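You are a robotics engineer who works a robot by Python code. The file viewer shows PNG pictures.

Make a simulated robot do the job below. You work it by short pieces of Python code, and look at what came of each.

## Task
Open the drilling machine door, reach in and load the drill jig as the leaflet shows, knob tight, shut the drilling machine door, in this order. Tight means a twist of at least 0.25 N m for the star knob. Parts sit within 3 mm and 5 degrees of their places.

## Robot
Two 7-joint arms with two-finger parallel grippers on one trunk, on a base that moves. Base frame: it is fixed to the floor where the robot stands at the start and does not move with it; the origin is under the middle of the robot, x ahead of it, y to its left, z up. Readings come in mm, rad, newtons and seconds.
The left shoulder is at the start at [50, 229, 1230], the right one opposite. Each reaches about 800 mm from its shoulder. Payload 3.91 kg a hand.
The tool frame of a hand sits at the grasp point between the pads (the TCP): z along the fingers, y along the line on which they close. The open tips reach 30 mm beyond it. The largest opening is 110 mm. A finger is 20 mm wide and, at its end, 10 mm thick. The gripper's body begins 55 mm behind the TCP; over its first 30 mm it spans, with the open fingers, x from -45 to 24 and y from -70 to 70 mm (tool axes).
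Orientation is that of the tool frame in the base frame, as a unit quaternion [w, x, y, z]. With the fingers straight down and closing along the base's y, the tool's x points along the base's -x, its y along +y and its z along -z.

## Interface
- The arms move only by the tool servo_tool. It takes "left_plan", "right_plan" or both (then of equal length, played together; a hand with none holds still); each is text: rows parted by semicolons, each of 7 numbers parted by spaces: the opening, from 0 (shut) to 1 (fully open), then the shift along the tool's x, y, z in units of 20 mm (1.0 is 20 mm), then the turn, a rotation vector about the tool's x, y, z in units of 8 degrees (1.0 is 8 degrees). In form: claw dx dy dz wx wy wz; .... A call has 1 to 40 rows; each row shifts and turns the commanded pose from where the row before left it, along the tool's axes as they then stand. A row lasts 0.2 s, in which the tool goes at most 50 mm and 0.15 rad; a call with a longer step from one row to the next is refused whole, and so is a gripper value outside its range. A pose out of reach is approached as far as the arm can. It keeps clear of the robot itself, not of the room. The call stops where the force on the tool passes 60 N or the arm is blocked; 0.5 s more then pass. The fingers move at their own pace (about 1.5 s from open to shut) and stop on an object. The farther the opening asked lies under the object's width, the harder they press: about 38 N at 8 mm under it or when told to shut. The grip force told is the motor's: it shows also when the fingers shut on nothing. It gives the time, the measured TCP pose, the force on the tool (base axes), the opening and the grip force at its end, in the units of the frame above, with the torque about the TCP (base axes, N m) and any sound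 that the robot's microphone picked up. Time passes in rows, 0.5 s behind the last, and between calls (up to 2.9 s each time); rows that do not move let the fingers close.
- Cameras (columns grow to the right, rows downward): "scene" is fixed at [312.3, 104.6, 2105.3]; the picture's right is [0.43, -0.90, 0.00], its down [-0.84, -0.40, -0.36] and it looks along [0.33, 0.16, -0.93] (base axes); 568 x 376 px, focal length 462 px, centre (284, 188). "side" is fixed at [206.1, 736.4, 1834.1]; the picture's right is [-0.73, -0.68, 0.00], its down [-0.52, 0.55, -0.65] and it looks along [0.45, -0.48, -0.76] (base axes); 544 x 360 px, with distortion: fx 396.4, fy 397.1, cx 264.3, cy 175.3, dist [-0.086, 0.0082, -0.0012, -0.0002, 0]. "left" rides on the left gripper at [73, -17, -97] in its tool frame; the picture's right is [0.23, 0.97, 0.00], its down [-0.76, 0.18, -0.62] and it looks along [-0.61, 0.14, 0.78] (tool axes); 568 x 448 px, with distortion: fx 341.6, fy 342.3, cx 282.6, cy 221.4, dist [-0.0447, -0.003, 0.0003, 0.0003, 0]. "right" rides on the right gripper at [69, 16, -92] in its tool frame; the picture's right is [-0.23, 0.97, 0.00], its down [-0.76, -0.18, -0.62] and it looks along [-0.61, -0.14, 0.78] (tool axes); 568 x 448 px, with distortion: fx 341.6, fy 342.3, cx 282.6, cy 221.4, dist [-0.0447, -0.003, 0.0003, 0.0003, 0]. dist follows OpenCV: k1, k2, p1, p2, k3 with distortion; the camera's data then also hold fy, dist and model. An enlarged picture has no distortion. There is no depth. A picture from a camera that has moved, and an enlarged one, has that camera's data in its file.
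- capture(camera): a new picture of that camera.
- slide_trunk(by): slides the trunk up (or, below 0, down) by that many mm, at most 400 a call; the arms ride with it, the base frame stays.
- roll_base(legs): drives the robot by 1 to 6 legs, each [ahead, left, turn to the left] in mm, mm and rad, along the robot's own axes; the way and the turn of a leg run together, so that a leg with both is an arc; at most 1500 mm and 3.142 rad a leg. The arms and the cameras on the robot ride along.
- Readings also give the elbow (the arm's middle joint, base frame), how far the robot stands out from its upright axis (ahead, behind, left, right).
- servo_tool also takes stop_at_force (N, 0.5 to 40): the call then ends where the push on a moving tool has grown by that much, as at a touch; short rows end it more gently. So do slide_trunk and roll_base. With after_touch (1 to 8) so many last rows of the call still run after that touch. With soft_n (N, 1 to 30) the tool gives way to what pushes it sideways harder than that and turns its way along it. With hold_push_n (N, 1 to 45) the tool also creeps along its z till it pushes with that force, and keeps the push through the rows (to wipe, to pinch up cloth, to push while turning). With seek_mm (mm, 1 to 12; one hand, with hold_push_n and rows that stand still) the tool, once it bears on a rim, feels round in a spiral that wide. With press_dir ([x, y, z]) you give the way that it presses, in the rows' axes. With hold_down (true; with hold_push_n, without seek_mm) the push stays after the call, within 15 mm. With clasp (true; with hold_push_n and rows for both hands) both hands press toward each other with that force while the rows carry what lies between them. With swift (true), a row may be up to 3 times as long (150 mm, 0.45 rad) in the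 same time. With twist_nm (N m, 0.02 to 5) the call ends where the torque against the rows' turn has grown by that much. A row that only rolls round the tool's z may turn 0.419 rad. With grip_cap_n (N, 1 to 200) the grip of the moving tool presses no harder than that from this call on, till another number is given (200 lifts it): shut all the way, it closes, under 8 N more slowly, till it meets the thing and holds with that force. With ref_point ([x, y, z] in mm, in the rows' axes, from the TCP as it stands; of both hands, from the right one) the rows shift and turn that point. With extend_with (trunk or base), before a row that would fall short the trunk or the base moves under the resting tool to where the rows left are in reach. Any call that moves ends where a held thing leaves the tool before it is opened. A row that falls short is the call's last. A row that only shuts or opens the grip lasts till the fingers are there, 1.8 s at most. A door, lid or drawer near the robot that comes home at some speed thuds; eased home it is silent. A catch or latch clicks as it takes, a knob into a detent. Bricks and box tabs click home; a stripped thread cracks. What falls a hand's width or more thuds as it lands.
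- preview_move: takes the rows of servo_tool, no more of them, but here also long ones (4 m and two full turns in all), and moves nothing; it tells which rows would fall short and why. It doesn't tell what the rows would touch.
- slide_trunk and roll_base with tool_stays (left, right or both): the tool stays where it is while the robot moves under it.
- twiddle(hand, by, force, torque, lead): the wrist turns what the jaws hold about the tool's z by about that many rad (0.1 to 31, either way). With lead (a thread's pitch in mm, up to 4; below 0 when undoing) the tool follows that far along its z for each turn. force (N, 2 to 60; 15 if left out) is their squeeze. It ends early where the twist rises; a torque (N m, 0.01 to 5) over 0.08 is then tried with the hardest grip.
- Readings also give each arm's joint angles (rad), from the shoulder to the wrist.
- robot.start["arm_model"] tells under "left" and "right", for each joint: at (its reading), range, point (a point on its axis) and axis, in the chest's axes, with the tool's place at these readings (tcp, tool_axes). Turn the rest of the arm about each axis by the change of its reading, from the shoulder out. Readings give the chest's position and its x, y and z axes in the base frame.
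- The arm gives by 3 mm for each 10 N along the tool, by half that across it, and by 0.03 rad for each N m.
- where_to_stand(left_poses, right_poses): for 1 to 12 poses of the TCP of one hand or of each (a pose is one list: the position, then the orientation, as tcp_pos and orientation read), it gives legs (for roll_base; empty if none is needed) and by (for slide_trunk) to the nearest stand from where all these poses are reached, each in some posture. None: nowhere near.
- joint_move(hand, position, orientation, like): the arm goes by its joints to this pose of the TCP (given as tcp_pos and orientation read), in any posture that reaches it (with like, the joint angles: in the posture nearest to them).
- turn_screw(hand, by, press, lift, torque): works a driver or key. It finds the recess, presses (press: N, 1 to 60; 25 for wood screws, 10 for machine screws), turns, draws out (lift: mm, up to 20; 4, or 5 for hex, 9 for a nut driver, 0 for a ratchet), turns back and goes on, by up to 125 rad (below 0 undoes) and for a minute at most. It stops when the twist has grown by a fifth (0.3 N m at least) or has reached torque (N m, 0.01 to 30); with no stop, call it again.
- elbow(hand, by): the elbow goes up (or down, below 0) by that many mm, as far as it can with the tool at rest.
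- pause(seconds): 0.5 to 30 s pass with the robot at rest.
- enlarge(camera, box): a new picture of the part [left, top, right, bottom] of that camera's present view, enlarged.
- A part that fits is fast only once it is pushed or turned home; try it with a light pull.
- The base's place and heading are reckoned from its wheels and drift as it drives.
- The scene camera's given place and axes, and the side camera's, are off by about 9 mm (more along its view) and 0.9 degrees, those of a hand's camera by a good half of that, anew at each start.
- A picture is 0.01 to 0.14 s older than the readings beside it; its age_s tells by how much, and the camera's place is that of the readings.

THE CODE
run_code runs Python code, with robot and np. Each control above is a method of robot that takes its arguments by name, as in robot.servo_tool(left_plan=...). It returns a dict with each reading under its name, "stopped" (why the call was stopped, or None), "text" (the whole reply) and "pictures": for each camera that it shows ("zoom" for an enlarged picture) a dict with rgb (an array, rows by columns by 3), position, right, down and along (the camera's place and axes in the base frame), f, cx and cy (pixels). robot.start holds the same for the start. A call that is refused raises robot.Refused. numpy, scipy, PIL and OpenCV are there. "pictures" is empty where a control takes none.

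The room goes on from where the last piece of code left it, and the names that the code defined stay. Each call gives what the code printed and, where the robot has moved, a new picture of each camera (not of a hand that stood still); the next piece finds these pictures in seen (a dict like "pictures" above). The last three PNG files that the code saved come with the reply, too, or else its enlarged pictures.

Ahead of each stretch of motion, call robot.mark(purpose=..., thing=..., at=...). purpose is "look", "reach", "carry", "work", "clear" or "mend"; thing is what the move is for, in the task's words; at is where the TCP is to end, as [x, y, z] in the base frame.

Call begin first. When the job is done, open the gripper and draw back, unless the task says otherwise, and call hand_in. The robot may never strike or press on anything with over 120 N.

Request:
begin()

```text
The code runs in /workdir/runs/start0.
clock: 0.0
left_tcp_pos: [368.6, 296.8, 1288.6]
left_orientation: [0.0, 0.001, 1.0, 0.0]
left_wrist_force: [0.2, -0.1, -0.8]
left_wrist_torque: [0.01, 0.01, 0.0]
left_width: 110.2
left_grasp_force: 0.1
left_joint angles: [-0.22, 2.302, 0.628, 1.81, 2.339, -1.662, 0.595]
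left_elbow: [112.0, 451.3, 1437.1]
right_tcp_pos: [469.0, -431.7, 1200.2]
right_orientation: [0.0, 0.0, 1.0, 0.0]
right_wrist_force: [-0.2, 0.3, -0.8]
right_wrist_torque: [-0.02, 0.0, 0.0]
right_width: 109.8
right_grasp_force: 0.2
right_joint angles: [-0.564, 2.227, 0.541, 1.405, 2.126, -1.545, 0.18]
right_elbow: [168.3, -468.2, 1387.0]
trunk travel left (down, up): [-450.0, 53.0]
robot x, y, heading: [-3.7, 2.4, 0.0]
stands out: [513.0, 295.0, 527.0, 537.0]
chest position: [-0.2, 0.2, 1228.9]
chest axes: [[1.0, 0.0, 0.0], [0.0, 1.0, 0.0], [0.0, 0.0, 1.0]]
at 0 s; pictures: scene, right, left, side
```

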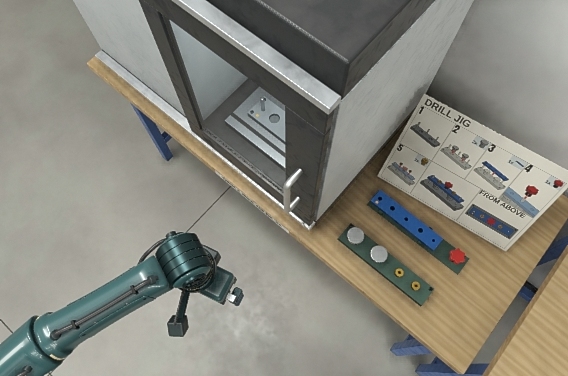

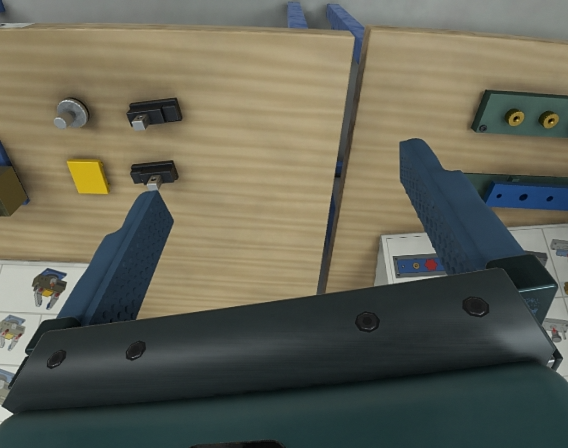

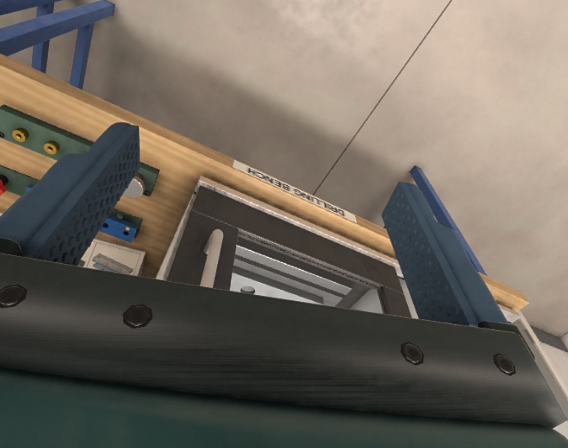

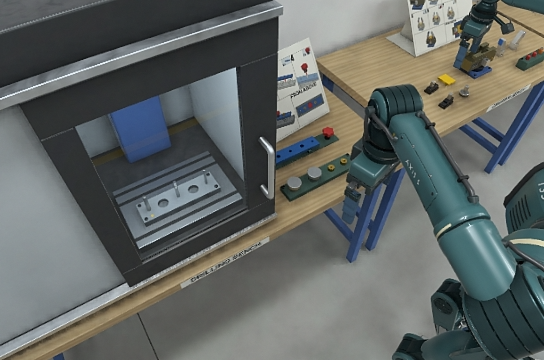

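```python
from PIL import Image
import cv2, json
def save(p,name):
    Image.fromarray(np.asarray(p['rgb']).astype(np.uint8)).save(name)
print(robot.start.keys())
for k,p in robot.start['pictures'].items():
    print(k,{a:b for a,b in p.items() if a!='rgb'})
print(robot.start['arm_model'])
Z={}
r=robot.enlarge(camera='scene',box=[370,85,568,255]); Z['leaf']=r['pictures']['zoom']; print(r['text'])
print({a:b for a,b in Z['leaf'].items() if a!='rgb'}, Z['leaf']['rgb'].shape)
r=robot.enlarge(camera='scene',box=[325,180,485,315]); Z['parts']=r['pictures']['zoom']
r=robot.enlarge(camera='side',box=[110,140,250,260]); Z['jig']=r['pictures']['zoom']
```

```text
dict_keys(['stopped', 'text', 'clock', 'left_tcp_pos', 'left_orientation', 'left_wrist_force', 'left_wrist_torque', 'left_width', 'left_grasp_force', 'left_joint angles', 'left_elbow', 'right_tcp_pos', 'right_orientation', 'right_wrist_force', 'right_wrist_torque', 'right_width', 'right_grasp_force', 'right_joint angles', 'right_elbow', 'trunk travel left (down, up)', 'robot x, y, heading', 'stands out', 'chest position', 'chest axes', 'pictures', 'arm_model'])
scene {'position': array([ 312.3,  104.6, 2105.3]), 'right': array([ 0.4322, -0.9018,  0.    ]), 'down': array([-0.8399, -0.4026, -0.364 ]), 'along': array([ 0.3282,  0.1573, -0.9314]), 'f': 462.2, 'cx': 284.0, 'cy': 188.0, 'age_s': 0.092}
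right {'position': array([ 398.1, -414.6, 1294.1]), 'right': array([2.269e-01, 9.739e-01, 1.000e-04]), 'down': array([ 0.7616, -0.1775,  0.6232]), 'along': array([ 0.607 , -0.1413, -0.782 ]), 'f': 341.6, 'cx': 282.6, 'cy': 221.4, 'fy': 342.3, 'dist': array([-0.0447, -0.003 ,  0.0003,  0.0003,  0.    ]), 'model': 'radial', 'age_s': 0.049}
left {'position': array([ 294.1,  280.2, 1385.6]), 'right': array([-0.2275,  0.9738,  0.001 ]), 'down': array([0.7612, 0.1772, 0.6238]), 'along': array([ 0.6073,  0.1427, -0.7816]), 'f': 341.6, 'cx': 282.6, 'cy': 221.4, 'fy': 342.3, 'dist': array([-0.0447, -0.003 ,  0.0003,  0.0003,  0.    ]), 'model': 'radial', 'age_s': 0.044}
side {'position': array([ 206.1,  736.4, 1834.1]), 'right': array([-0.7303, -0.6832,  0.    ]), 'down': array([-0.5178,  0.5535, -0.6523]), 'along': array([ 0.4456, -0.4763, -0.758 ]), 'f': 396.4, 'cx': 264.3, 'cy': 175.3, 'fy': 397.1, 'dist': array([-0.086 ,  0.0082, -0.0012, -0.0002,  0.    ]), 'model': 'radial', 'age_s': 0.065}
{'left': {'at': [-0.21939, 2.30157, 0.62867, 1.80938, 2.33892, -1.66068, 0.59463], 'range': [[-1.15192, 2.96706], [-0.40143, 2.56563], [-2.56563, 2.56563], [0.03491, 2.51327], [-2.86234, 2.86234], [-2.00713, 2.00713], [-3.00197, 3.00197]], 'point': [[50.0, 164.6, 0.0], [50.0, 229.0, 0.0], [63.5, 298.3, 60.6], [112.7, 452.0, 207.0], [199.0, 411.1, 229.5], [367.3, 297.4, 247.9], [367.4, 297.4, 192.9]], 'axis': [[0.0, -1.0, 0.0], [0.976, 0.0, -0.2177], [-0.1453, -0.7447, -0.6514], [0.4429, 0.5398, -0.7159], [-0.8253, 0.5574, -0.0903], [-0.5597, -0.8287, -0.0006], [-0.0008, -0.0003, 1.0]], 'slides': [False, False, False, False, False, False, False], 'tcp': [367.5, 297.4, 57.9], 'tool_axes': [[-1.0, -0.0006, -0.0008], [-0.0006, 1.0, 0.0003], [0.0008, 0.0003, -1.0]]}, 'right': {'at': [-0.56392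, 2.22704, 0.54192, 1.40516, 2.12633, -1.54497, 0.18047], 'range': [[-1.15192, 2.96706], [-0.40143, 2.56563], [-2.56563, 2.56563], [0.03491, 2.51327], [-2.86234, 2.86234], [-2.00713, 2.00713], [-3.00197, 3.00197]], 'point': [[50.0, -164.6, 0.0], [50.0, -229.0, 0.0], [80.3, -302.7, 48.0], [169.9, -468.3, 157.6], [267.7, -467.7, 165.7], [468.3, -431.1, 160.3], [468.3, -431.1, 105.3]], 'axis': [[0.0, -1.0, 0.0], [-0.8452, 0.0, 0.5345], [0.3261, -0.7923, 0.5157], [-0.0731, 0.5227, 0.8494], [0.9834, 0.1798, -0.026], [0.1798, -0.9837, 0.0], [-0.0001, 0.0, -1.0]], 'slides': [False, False, False, False, False, False, False], 'tcp': [468.3, -431.1, -29.7], 'tool_axes': [[-1.0, -0.0003, 0.0001], [-0.0003, 1.0, 0.0], [-0.0001, 0.0, -1.0]]}}
2.21 times; it has an f, cx and cy of its own
{'position': array([ 312.3,  104.6, 2105.3]), 'right': array([ 0.4322, -0.9018,  0.    ]), 'down': array([-0.8399, -0.4026, -0.364 ]), 'along': array([ 0.3282,  0.1573, -0.9314]), 'f': 1022.2, 'cx': -60.1, 'cy': 227.8, 'age_s': 0.092} (376, 568, 3)
at 0 s; pictures: 002_zoom.png, 003_zoom.png, 004_zoom.png
```

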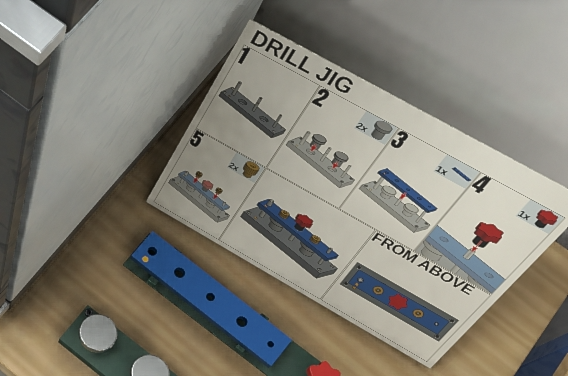

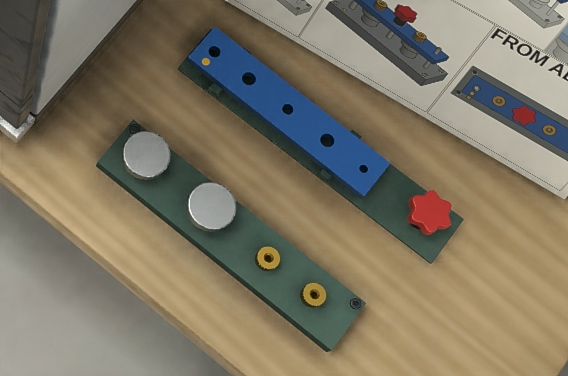

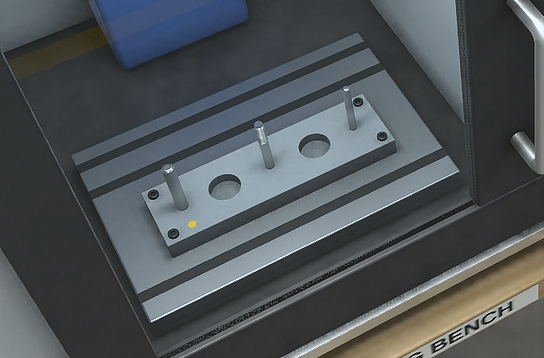

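```python
def zoom(cam,box,key=None):
    r=robot.enlarge(camera=cam,box=[int(round(b)) for b in box]); p=r['pictures']['zoom']
    if key: Z[key]=p
    return p
a=zoom('scene',[400,100,480,175],'l1')
b=zoom('scene',[465,130,560,215],'l2')
c=zoom('scene',[380,155,475,220],'l3')
d=zoom('scene',[455,180,540,250],'l4')
def big(p,name,s=2):
    im=Image.fromarray(np.asarray(p['rgb']).astype(np.uint8)); im.resize((im.width*s,im.height*s),Image.LANCZOS).save(name)
im=np.vstack([np.hstack([a['rgb'],b['rgb']]),np.hstack([c['rgb'],d['rgb']])])
Image.fromarray(im).resize((1704,1128),Image.LANCZOS).save('leaf.png')
```

```text
at 0 s; pictures: leaf.png
```

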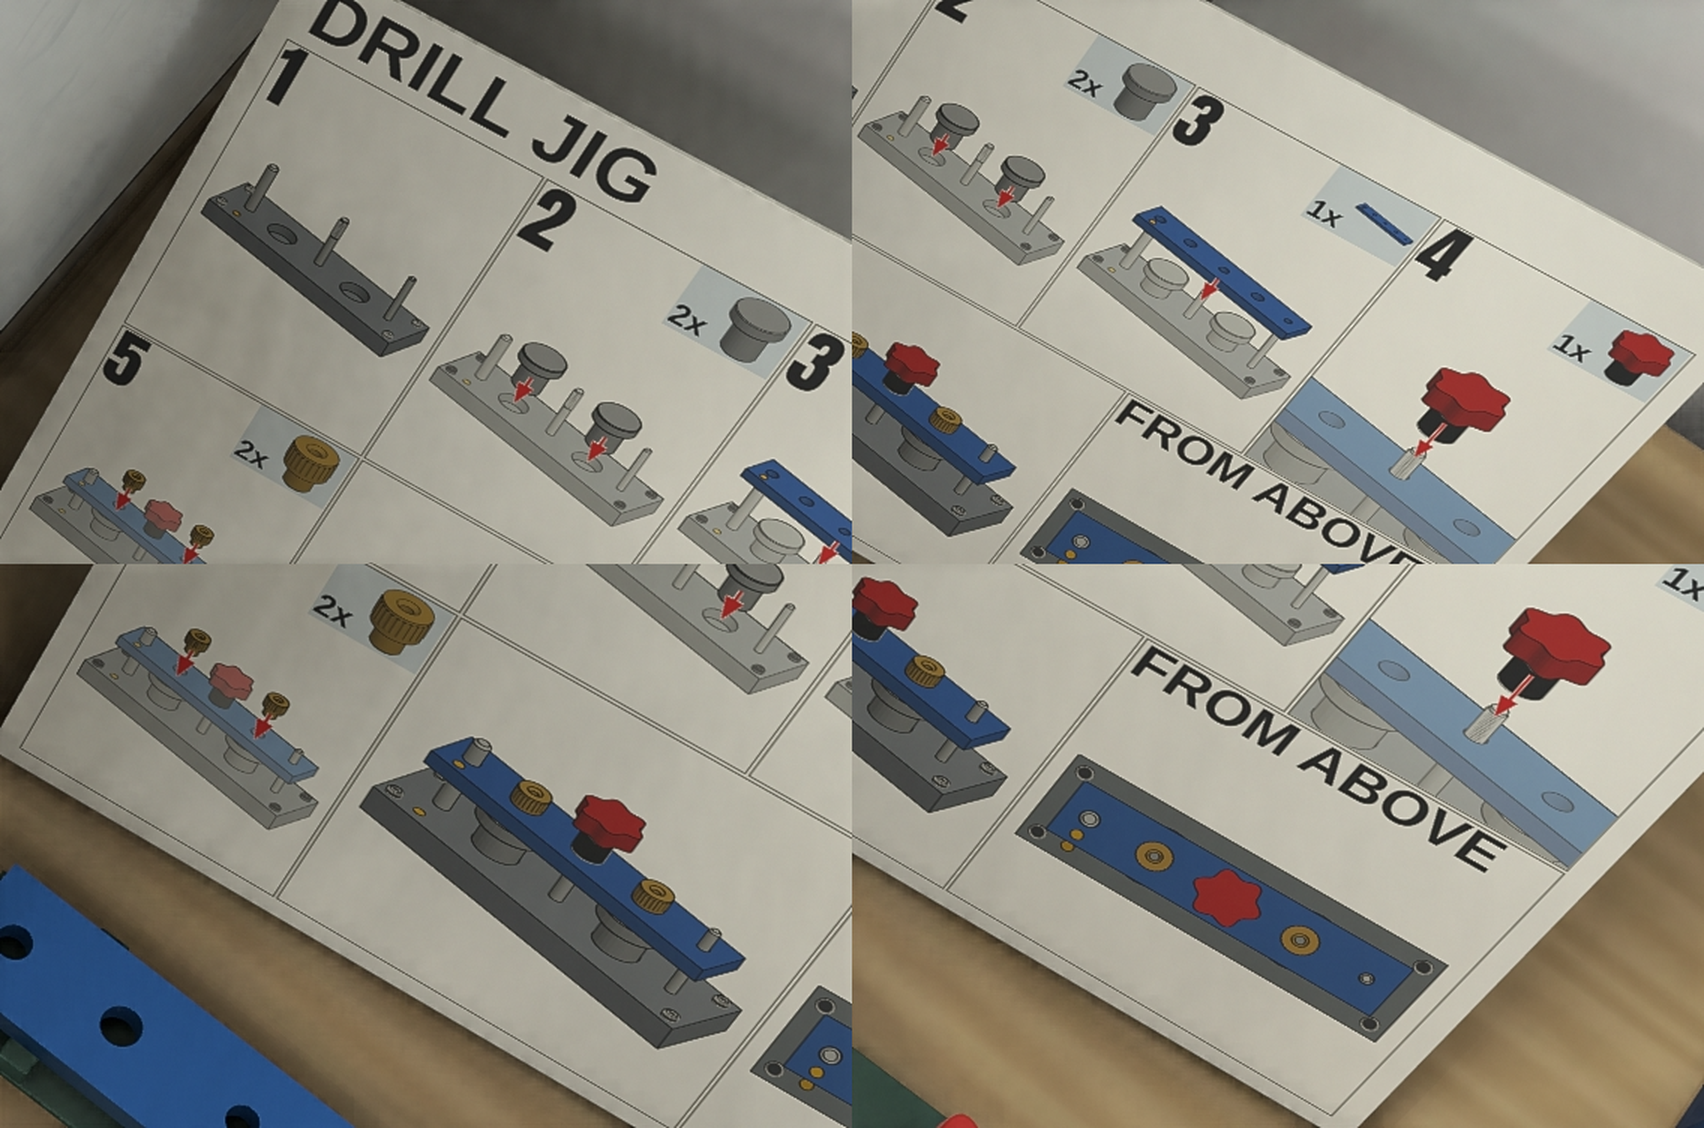

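```python
a=zoom('scene',[250,150,340,240],'s_handle')
b=zoom('side',[225,120,315,230],'d_handle')
c=zoom('scene',[205,75,305,175],'s_jig')
d=zoom('side',[270,115,365,205],'d_parts')
print([x['rgb'].shape for x in (a,b,c,d)])
def mosaic(ps,name,cols=2,s=1.5):
    H=max(p['rgb'].shape[0] for p in ps); W=max(p['rgb'].shape[1] for p in ps)
    rows=(len(ps)+cols-1)//cols
    im=np.zeros((H*rows,W*cols,3),np.uint8)
    for i,p in enumerate(ps):
        h,w=p['rgb'].shape[:2]; im[(i//cols)*H:(i//cols)*H+h,(i%cols)*W:(i%cols)*W+w]=p['rgb']
    Image.fromarray(im).resize((int(W*cols*s),int(H*rows*s)),Image.LANCZOS).save(name)
mosaic([a,b,c,d],'m.png')
big(robot.start['pictures']['scene'],'scene2.png',3)
big(robot.start['pictures']['side'],'side2.png',3)
```

```text
[(376, 568, 3), (358, 544, 3), (376, 568, 3), (358, 544, 3)]
at 0 s; pictures: m.png, scene2.png, side2.png
```

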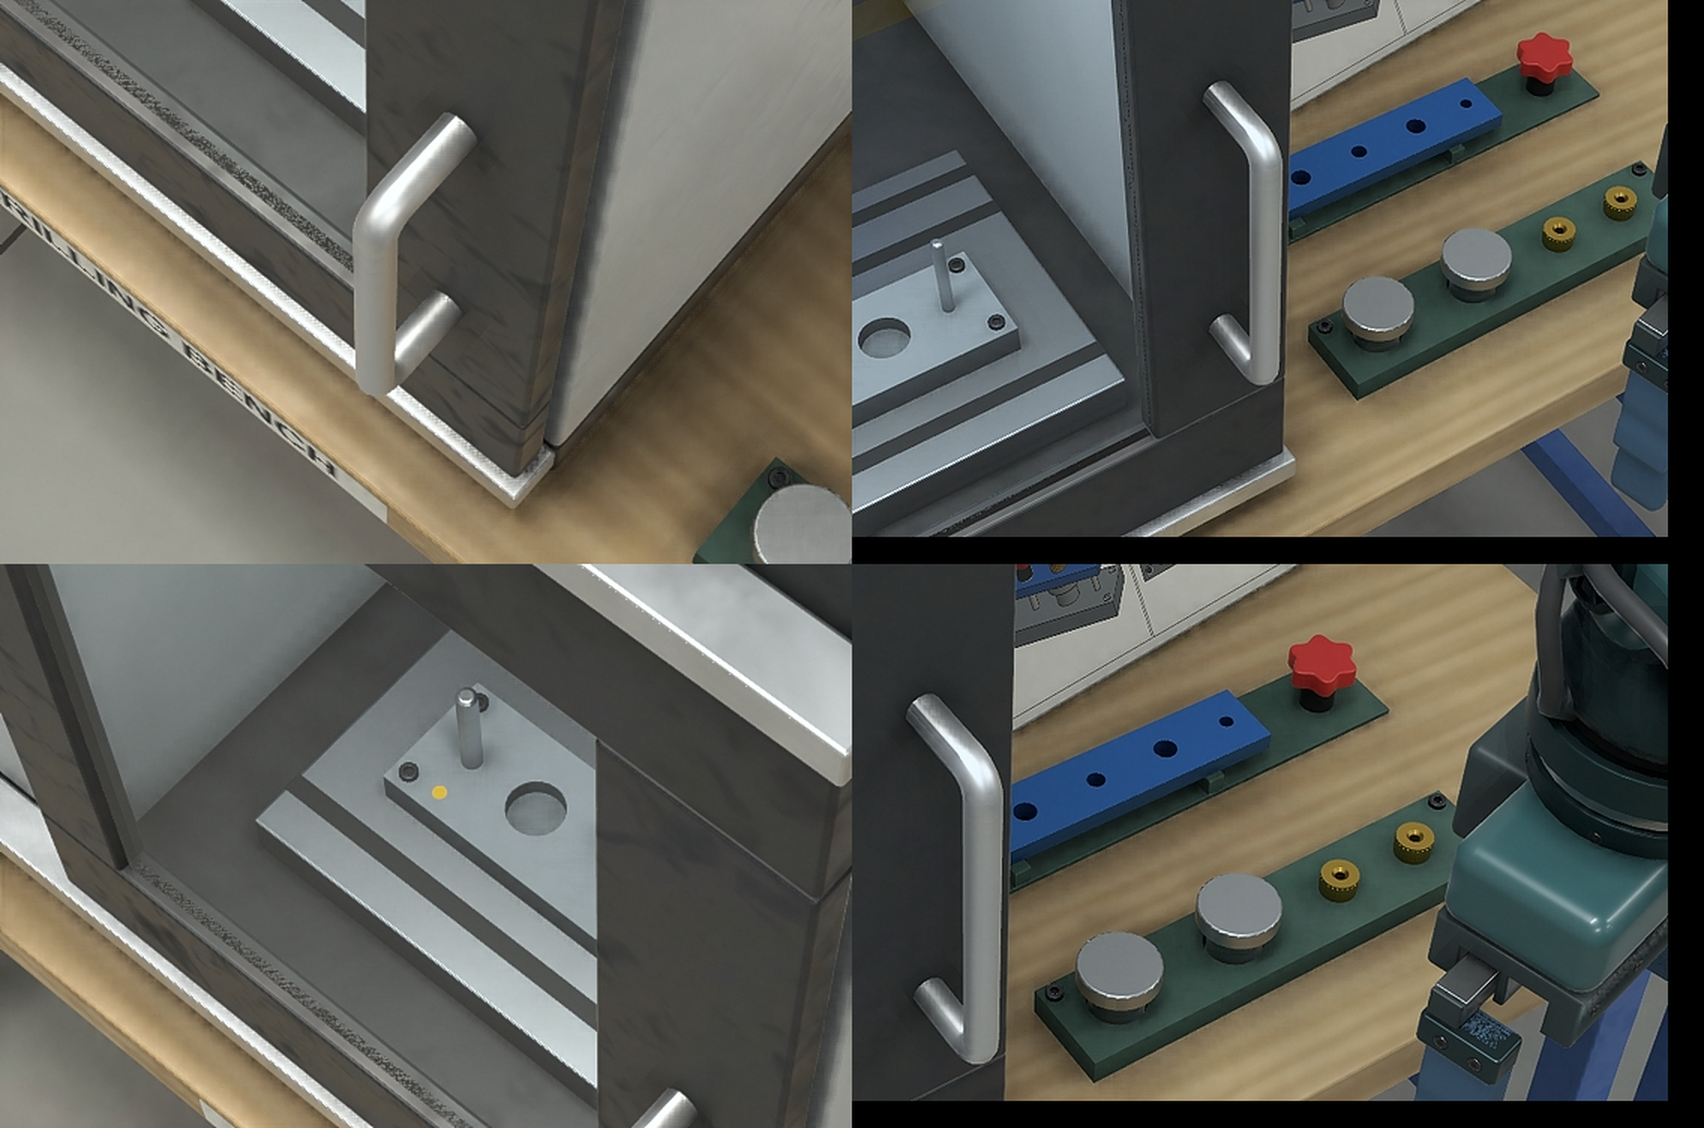

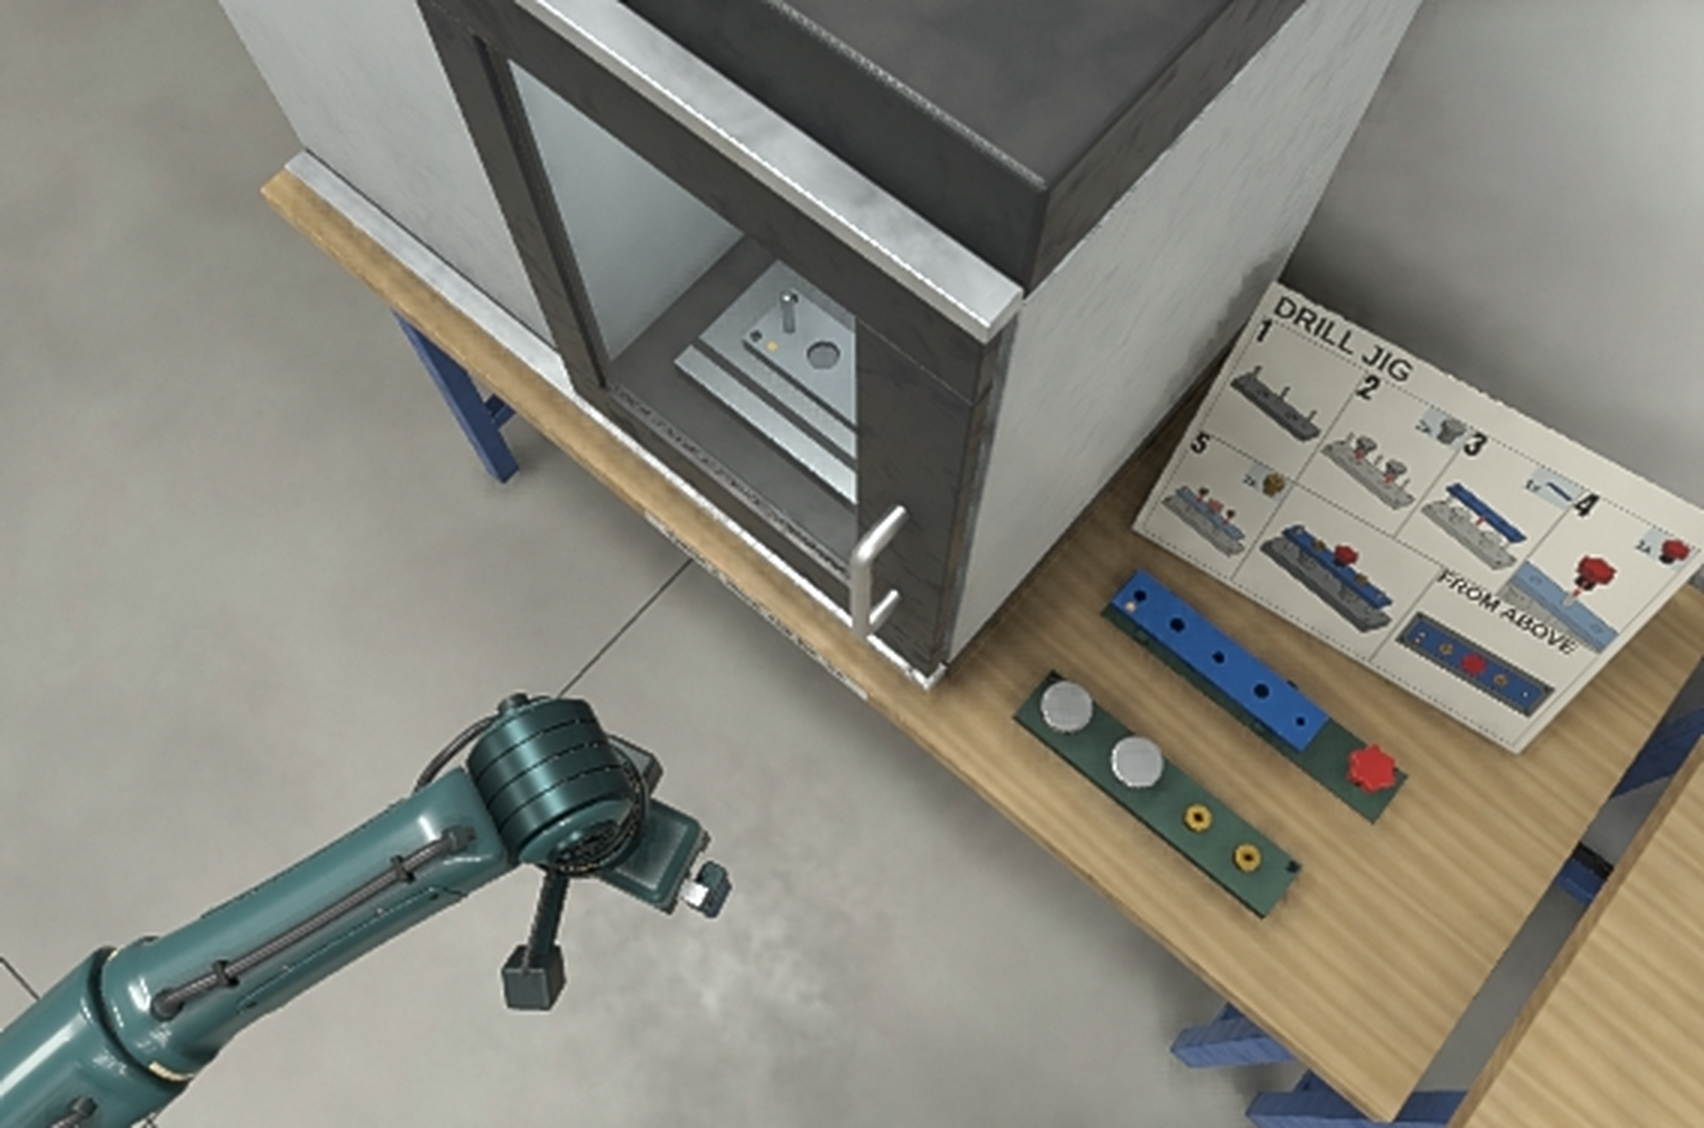

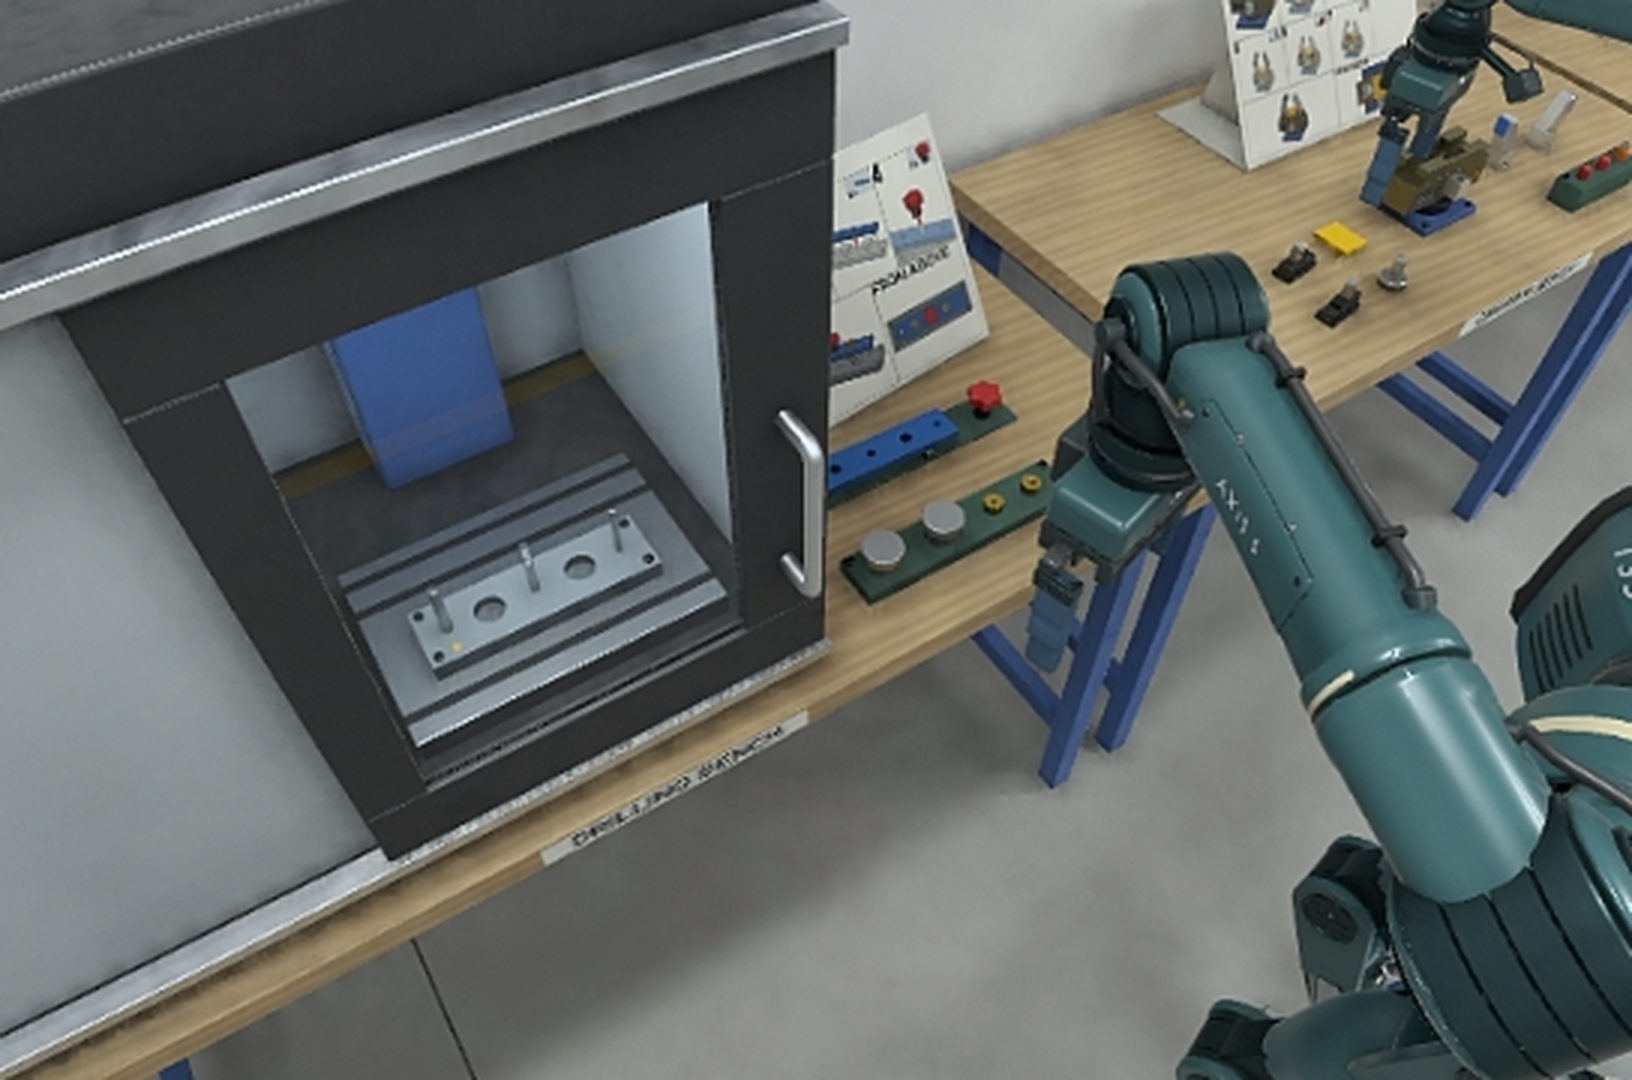

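```python
np.set_printoptions(precision=2,suppress=True,linewidth=160)
from scipy.spatial.transform import Rotation as Rot
def ray(p,u,v):
    fy=p.get('fy',p['f'])
    if p.get('dist') is not None:
        K=np.array([[p['f'],0,p['cx']],[0,fy,p['cy']],[0,0,1.]])
        x,y=cv2.undistortPoints(np.array([[[u,v]]],float),K,np.asarray(p['dist'],float))[0,0]
    else: x,y=(u-p['cx'])/p['f'],(v-p['cy'])/fy
    d=x*np.asarray(p['right'])+y*np.asarray(p['down'])+np.asarray(p['along'])
    return np.asarray(p['position'],float),d/np.linalg.norm(d)
def proj(p,X):
    X=np.asarray(X,float); q=X-np.asarray(p['position']); z=q@p['along']; x=q@p['right']/z; y=q@p['down']/z
    if p.get('dist') is not None:
        k1,k2,p1,p2,k3=p['dist']; r2=x*x+y*y; s=1+k1*r2+k2*r2*r2+k3*r2**3
        x,y=x*s+2*p1*x*y+p2*(r2+2*x*x), y*s+p1*(r2+2*y*y)+2*p2*x*y
    return np.stack([p['cx']+p['f']*x,p['cy']+p.get('fy',p['f'])*y],-1)
def tri(*obs):
    A=np.zeros((3,3));b=np.zeros(3);rs=[ray(*o) for o in obs]
    for o,d in rs:
        M=np.eye(3)-np.outer(d,d);A+=M;b+=M@o
    X=np.linalg.solve(A,b)
    return X,[round(float(np.linalg.norm(np.cross(X-o,d))),1) for o,d in rs]
def onz(p,u,v,z):
    o,d=ray(p,u,v);return o+d*(z-o[2])/d[2]
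S0=robot.start['pictures']
sh,dh,sj,dp,sp,dj=Z['s_handle'],Z['d_handle'],Z['s_jig'],Z['d_parts'],Z['parts'],Z['jig']
def A(u,v): return (sh,u/1.5,v/1.5)
def B(u,v): return (dh,(u-852)/1.5,v/1.5)
def C(u,v): return (sj,u/1.5,(v-564)/1.5)
def D(u,v): return (dp,(u-852)/1.5,(v-564)/1.5)
P={}
for n,o in {
 'h_top_root':(A(460,128),B(1217,94)),
 'h_bot_root':(A(446,304),B(1222,326)),
 'h_top_corner':(A(376,222),B(1266,150)),
 'h_bot_corner':(A(375,378),B(1264,370)),
 'rail_corner':(A(514,497),B(1296,461)),
 'blank1':((sp,147,154),D(1119,963)),
 'blank2':((sp,212,205),D(1239,904)),
 'bush1':((sp,268,258),D(1340,875)),
 'bush2':((sp,314.5,294),D(1415,838)),
 'knob':((sp,430.5,212),D(1322,659)),
 'pl_h5':((sp,364,169),D(1226,721)),
 'pl_h4':((sp,327,140.5),D(1165,748)),
 'pl_h3':((sp,288,109.5),D(1096,779)),
 'pl_h2':((sp,249,79),D(1025,811)),
 'rack_screw1':((sp,134,129),D(1054,993)),
 'rack_screw2':((sp,356,303),D(1437,801)),
 'dot':(C(439,792),(dj,192,224)),
 'jscrew_fl':(C(409,771),(dj,173.5,233)),
 'pinL_top':(C(467,695),(dj,167.5,168)),
 'holeL':(C(536,808),(dj,225,187)),
 'tbl_fl':(C(257,823),(dj,150,322)),
 'toprail':((S0['scene'],988/3,326/3),(S0['side'],849/3,20/3)),
 'win_tr':((S0['scene'],858/3,316/3),(S0['side'],720/3,200/3)),
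 'win_tl':((S0['scene'],478/3,35/3),(S0['side'],222/3,382/3)),
 'win_bl':((S0['scene'],602/3,386/3),(S0['side'],427/3,790/3)),
 }.items():
    X,e=tri(*o);P[n]=X;print(n,X,e)
```

```text
h_top_root [ 685.19  244.4  1174.82] [7.7, 7.7]
h_bot_root [684.22 244.1  995.78] [8.6, 8.6]
h_top_corner [ 641.38  256.05 1174.44] [7.1, 7.1]
h_bot_corner [ 641.25  255.66 1003.82] [8.0, 8.0]
rail_corner [666.75 197.4  834.68] [10.0, 10.0]
blank1 [705.4   71.33 847.52] [8.5, 8.5]
blank2 [684.38  -6.7  847.94] [8.9, 8.9]
bush1 [664.41 -77.8  829.16] [8.6, 8.6]
bush2 [ 650.66 -131.55  828.37] [9.0, 9.0]
knob [ 775.2  -206.18  839.81] [8.0, 8.0]
pl_h5 [ 793.02 -134.78  826.14] [8.7, 8.7]
pl_h4 [804.85 -90.55 827.17] [8.8, 8.8]
pl_h3 [819.17 -43.13 826.1 ] [9.0, 9.0]
pl_h2 [833.1    5.1  825.61] [9.1, 9.1]
rack_screw1 [733.09  92.78 818.14] [9.2, 9.2]
rack_screw2 [ 662.65 -173.16  819.08] [8.9, 8.9]
dot [907.77 479.56 887.1 ] [10.3, 10.3]
jscrew_fl [911.09 499.01 889.06] [10.5, 10.5]
pinL_top [934.28 472.94 948.22] [10.5, 10.5]
holeL [921.56 428.9  886.18] [10.6, 10.6]
tbl_fl [861.67 568.12 861.74] [9.4, 9.4]
toprail [ 668.13  199.19 1493.21] [6.2, 6.2]
win_tr [ 699.89  286.76 1391.98] [7.3, 7.3]
win_tl [ 786.09  599.88 1388.76] [6.7, 6.7]
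win_bl [782.19 598.13 917.56] [10.7, 10.7]
at 0 s; pictures: none, as the robot has not moved
```

```python
a=zoom('left',[0,90,170,260],'L_parts')
b=zoom('left',[160,150,330,310],'L_door')
c=zoom('right',[440,70,568,230],'R_parts')
d=zoom('left',[380,150,568,340],'L_far')
mosaic([a,b,c,d],'m.png')
a=zoom('side',[325,150,395,235],'d_grip')
b=zoom('scene',[150,225,260,345],'s_grip')
c=zoom('side',[430,0,530,90],'d_rgrip')
d=zoom('side',[370,150,544,360],'d_body')
mosaic([a,b,c,d],'m2.png')
```

```text
at 0 s; pictures: m.png, m2.png
```

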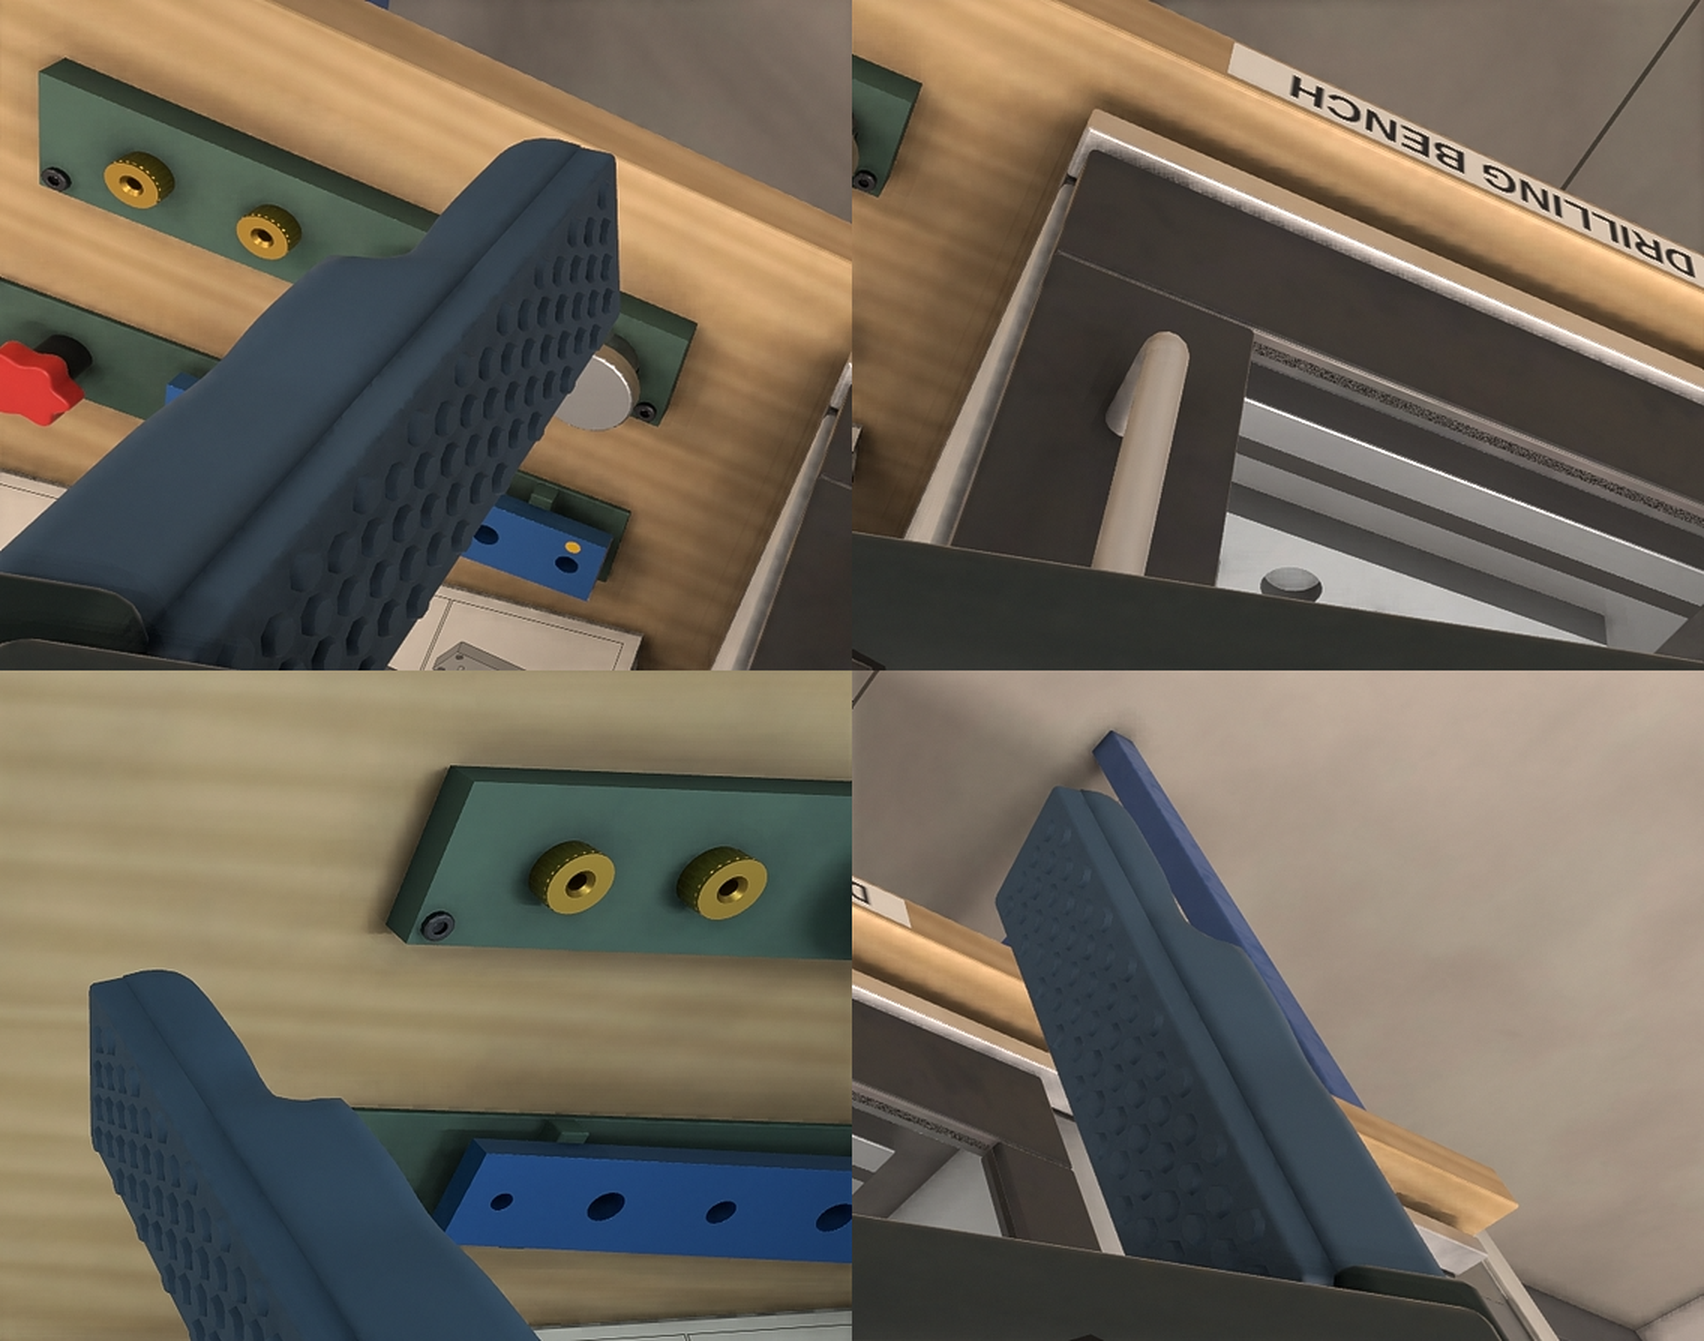

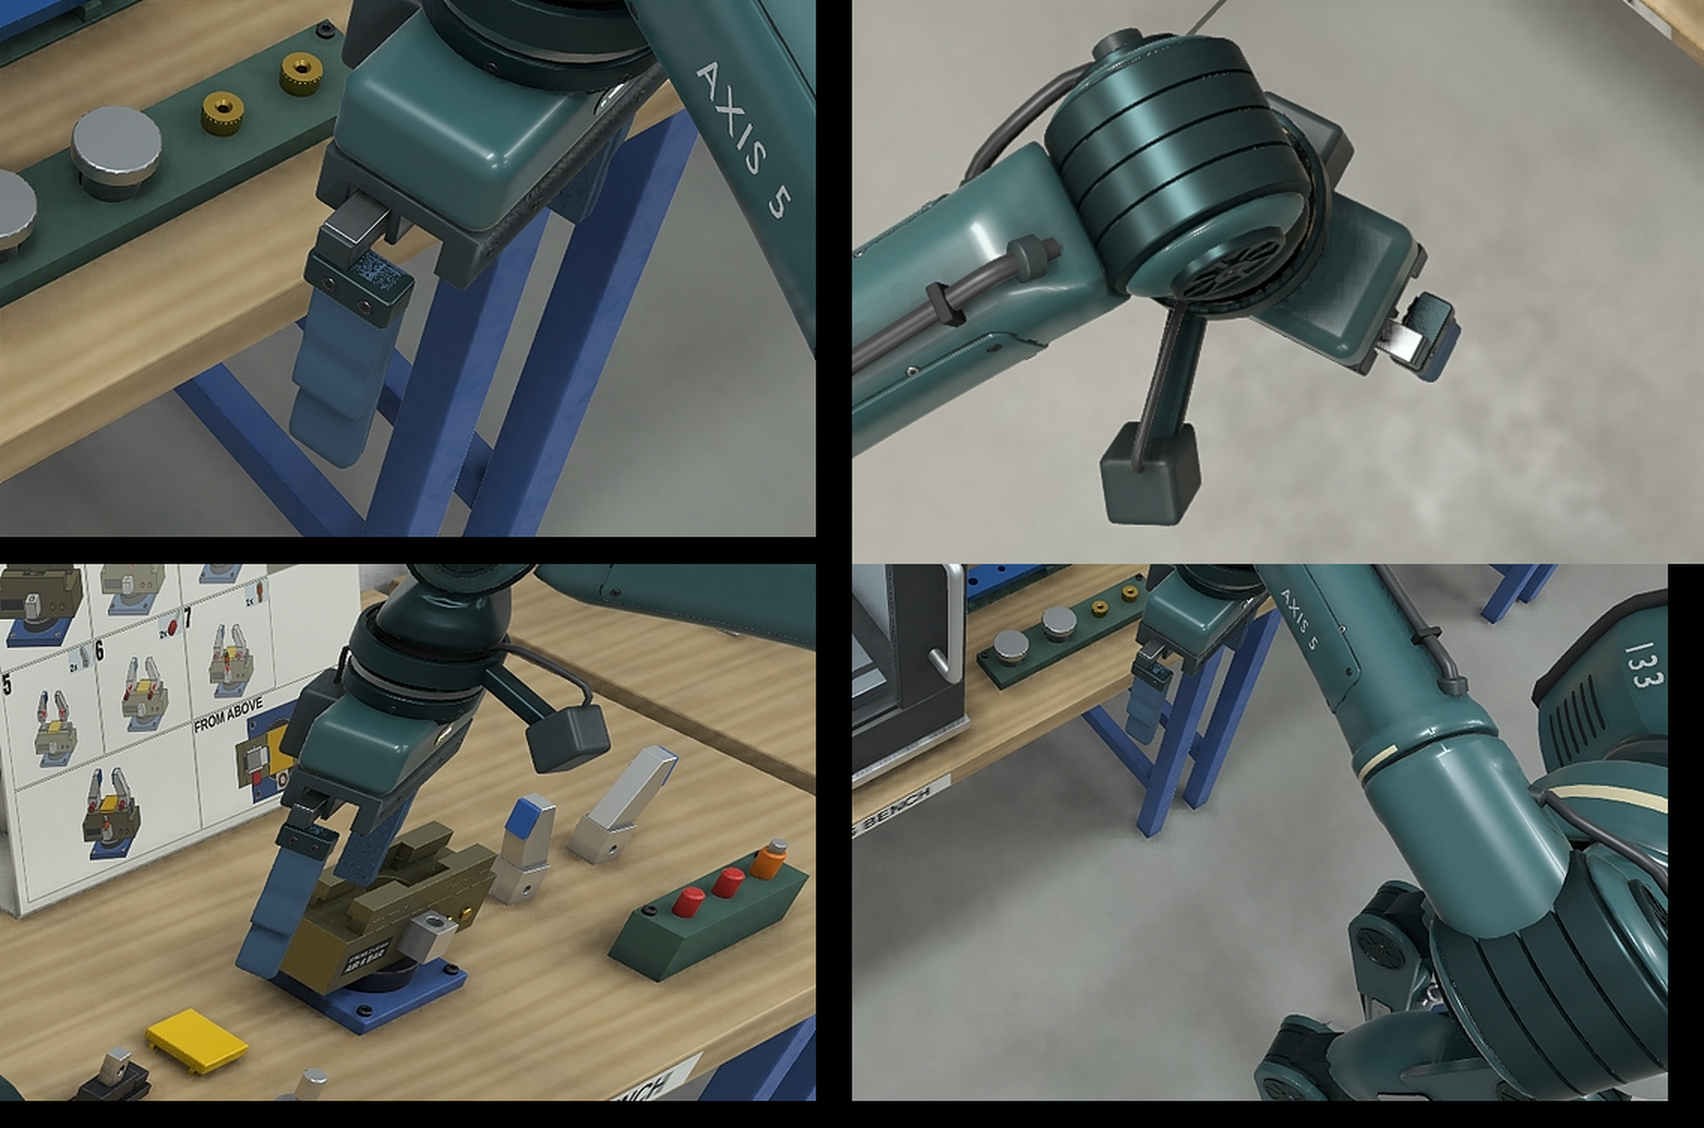

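```python
from scipy.optimize import least_squares
def Rq(q): return Rot.from_quat([q[1],q[2],q[3],q[0]]).as_matrix()
def qR(R):
    q=Rot.from_matrix(R).as_quat(); return [q[3],q[0],q[1],q[2]]
st=robot.start
def tagpic(p,cam,rd,stand=0):
    p['cam']=cam; p['stand']=stand
    if cam in('left','right'):
        p['tcp']=np.array(rd[cam+'_tcp_pos'],float); p['Rt']=Rq(rd[cam+'_orientation'])
    return p
for k in ('s_handle','s_jig','parts','leaf'): tagpic(Z[k],'scene',st)
for k in ('d_handle','d_parts','jig','d_grip','d_rgrip'): tagpic(Z[k],'side',st)
for k in ('L_parts','L_door','L_far'): tagpic(Z[k],'left',st)
tagpic(Z['R_parts'],'right',st)
for k in S0: tagpic(S0[k],k,st)
CAL={c:np.zeros(6) for c in ('scene','side','left','right')}
def corr(p,c=None):
    c=CAL[p['cam']] if c is None else c
    M=np.stack([p['right'],p['down'],p['along']],1).astype(float)
    U,_,Vt=np.linalg.svd(M);M=U@Vt
    q=dict(p); q['position']=np.asarray(p['position'])+M@c[:3]
    M2=M@Rot.from_rotvec(c[3:]).as_matrix()
    q['right'],q['down'],q['along']=M2.T
    return q
Lp,Ld,Lf,Rp=Z['L_parts'],Z['L_door'],Z['L_far'],Z['R_parts']
def E(u,v): return (Lp,u/1.5,v/1.5)
def F(u,v): return (Ld,(u-852)/1.5,v/1.5)
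def G(u,v): return (Rp,u/1.5,(v-671)/1.5)
def H(u,v): return (Lf,(u-852)/1.5,(v-671)/1.5)
OBS={
 'h_top_root':[A(460,128),B(1217,94)],
 'h_bot_root':[A(446,304),B(1222,326)],
 'h_top_corner':[A(376,222),B(1266,150)],
 'rail_corner':[A(514,497),B(1296,461),F(1091,128)],
 'blank1':[(sp,147,154),D(1119,963)],
 'blank2':[(sp,212,205),D(1239,904)],
 'bush1':[(sp,268,258),D(1340,875),E(263,237),G(732,886)],
 'bush2':[(sp,314.5,294),D(1415,838),E(132,184),G(579,882)],
 'knob':[(sp,430.5,212),D(1322,659)],
 'pl_h5':[(sp,364,169),D(1226,721),G(502,1202)],
 'pl_h4':[(sp,327,140.5),D(1165,748),G(605.5,1206.5)],
 'pl_h3':[(sp,288,109.5),D(1096,779),G(721,1212)],
 'pl_h2':[(sp,249,79),D(1025,811)],
 'pl_h1':[(sp,214.5,51.5),E(566.5,565)],
 'pl_dot':[(sp,205.7,61.7),E(573,548)],
 'rack_screw1':[(sp,134,129),D(1054,993),E(645,413)],
 'rack_screw2':[(sp,356,303),D(1437,801),E(55,180),G(439,927)],
 'dot':[C(439,792),(dj,192,224)],
 'jscrew_fl':[C(409,771),(dj,173.5,233)],
 'pinL_top':[C(467,695),(dj,167.5,168)],
 'holeL':[C(536,808),(dj,225,187)],
 'tbl_fl':[C(257,823),(dj,150,322)],
 'toprail':[(S0['scene'],988/3,326/3),(S0['side'],849/3,20/3)],
 'win_br':[F(1253,328),B(1158,438)],
 'win_tr':[(S0['scene'],858/3,316/3),(S0['side'],720/3,200/3)],
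 'win_tl':[(S0['scene'],478/3,35/3),(S0['side'],222/3,382/3)],
 'win_bl':[(S0['scene'],602/3,386/3),(S0['side'],427/3,790/3)],
}
# finger-tip pad corners in tool frame
FOB=[(E(615,155),[10,-55,30]),(E(620,300),[-10,-55,30]),(H(1055,788),[10,55,30]),(H(995,900),[-10,55,30]),(G(91,987),[10,55,30]),(G(92,1142),[-10,55,30]),
     ((S0['right'],152,191),[10,-55,30]),((S0['right'],173,221),[-10,-55,30])]
for (p,u,v),t in FOB:
    print(p['cam'],t,proj(p,p['tcp']+p['Rt']@np.array(t)),u,v,p['f'])
dg=Z['d_grip'];dr=Z['d_rgrip']
print(proj(dg,st['left_tcp_pos']+Rq(st['left_orientation'])@np.array([[0,63,30],[10,63,30],[-10,63,30]]).T.T[0])*1.5)
print(proj(dr,st['right_tcp_pos']+Rq(st['right_orientation'])@np.array([0,63,30]))*1.5+[0,564])
```

```text
left [10, -55, 30] [438.68 106.05] 410.0 103.33333333333333 861.6
left [-10, -55, 30] [439.72 216.53] 413.3333333333333 200.0 861.6
left [10, 55, 30] [156.41  77.33] 135.33333333333334 78.0 772.9
left [-10, 55, 30] [112.82 157.25] 95.33333333333333 152.66666666666666 772.9
right [10, 55, 30] [105.71 156.7 ] 60.666666666666664 210.66666666666666 911.4
right [-10, 55, 30] [104.07 278.41] 61.333333333333336 314.0 911.4
right [10, -55, 30] [149.9 178.9] 152 191 341.6
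right [-10, -55, 30] [169.74 215.3 ] 173 221 341.6
[302.81 457.63]
[239.87 980.76]
at 0 s; pictures: none, as the robot has not moved
```

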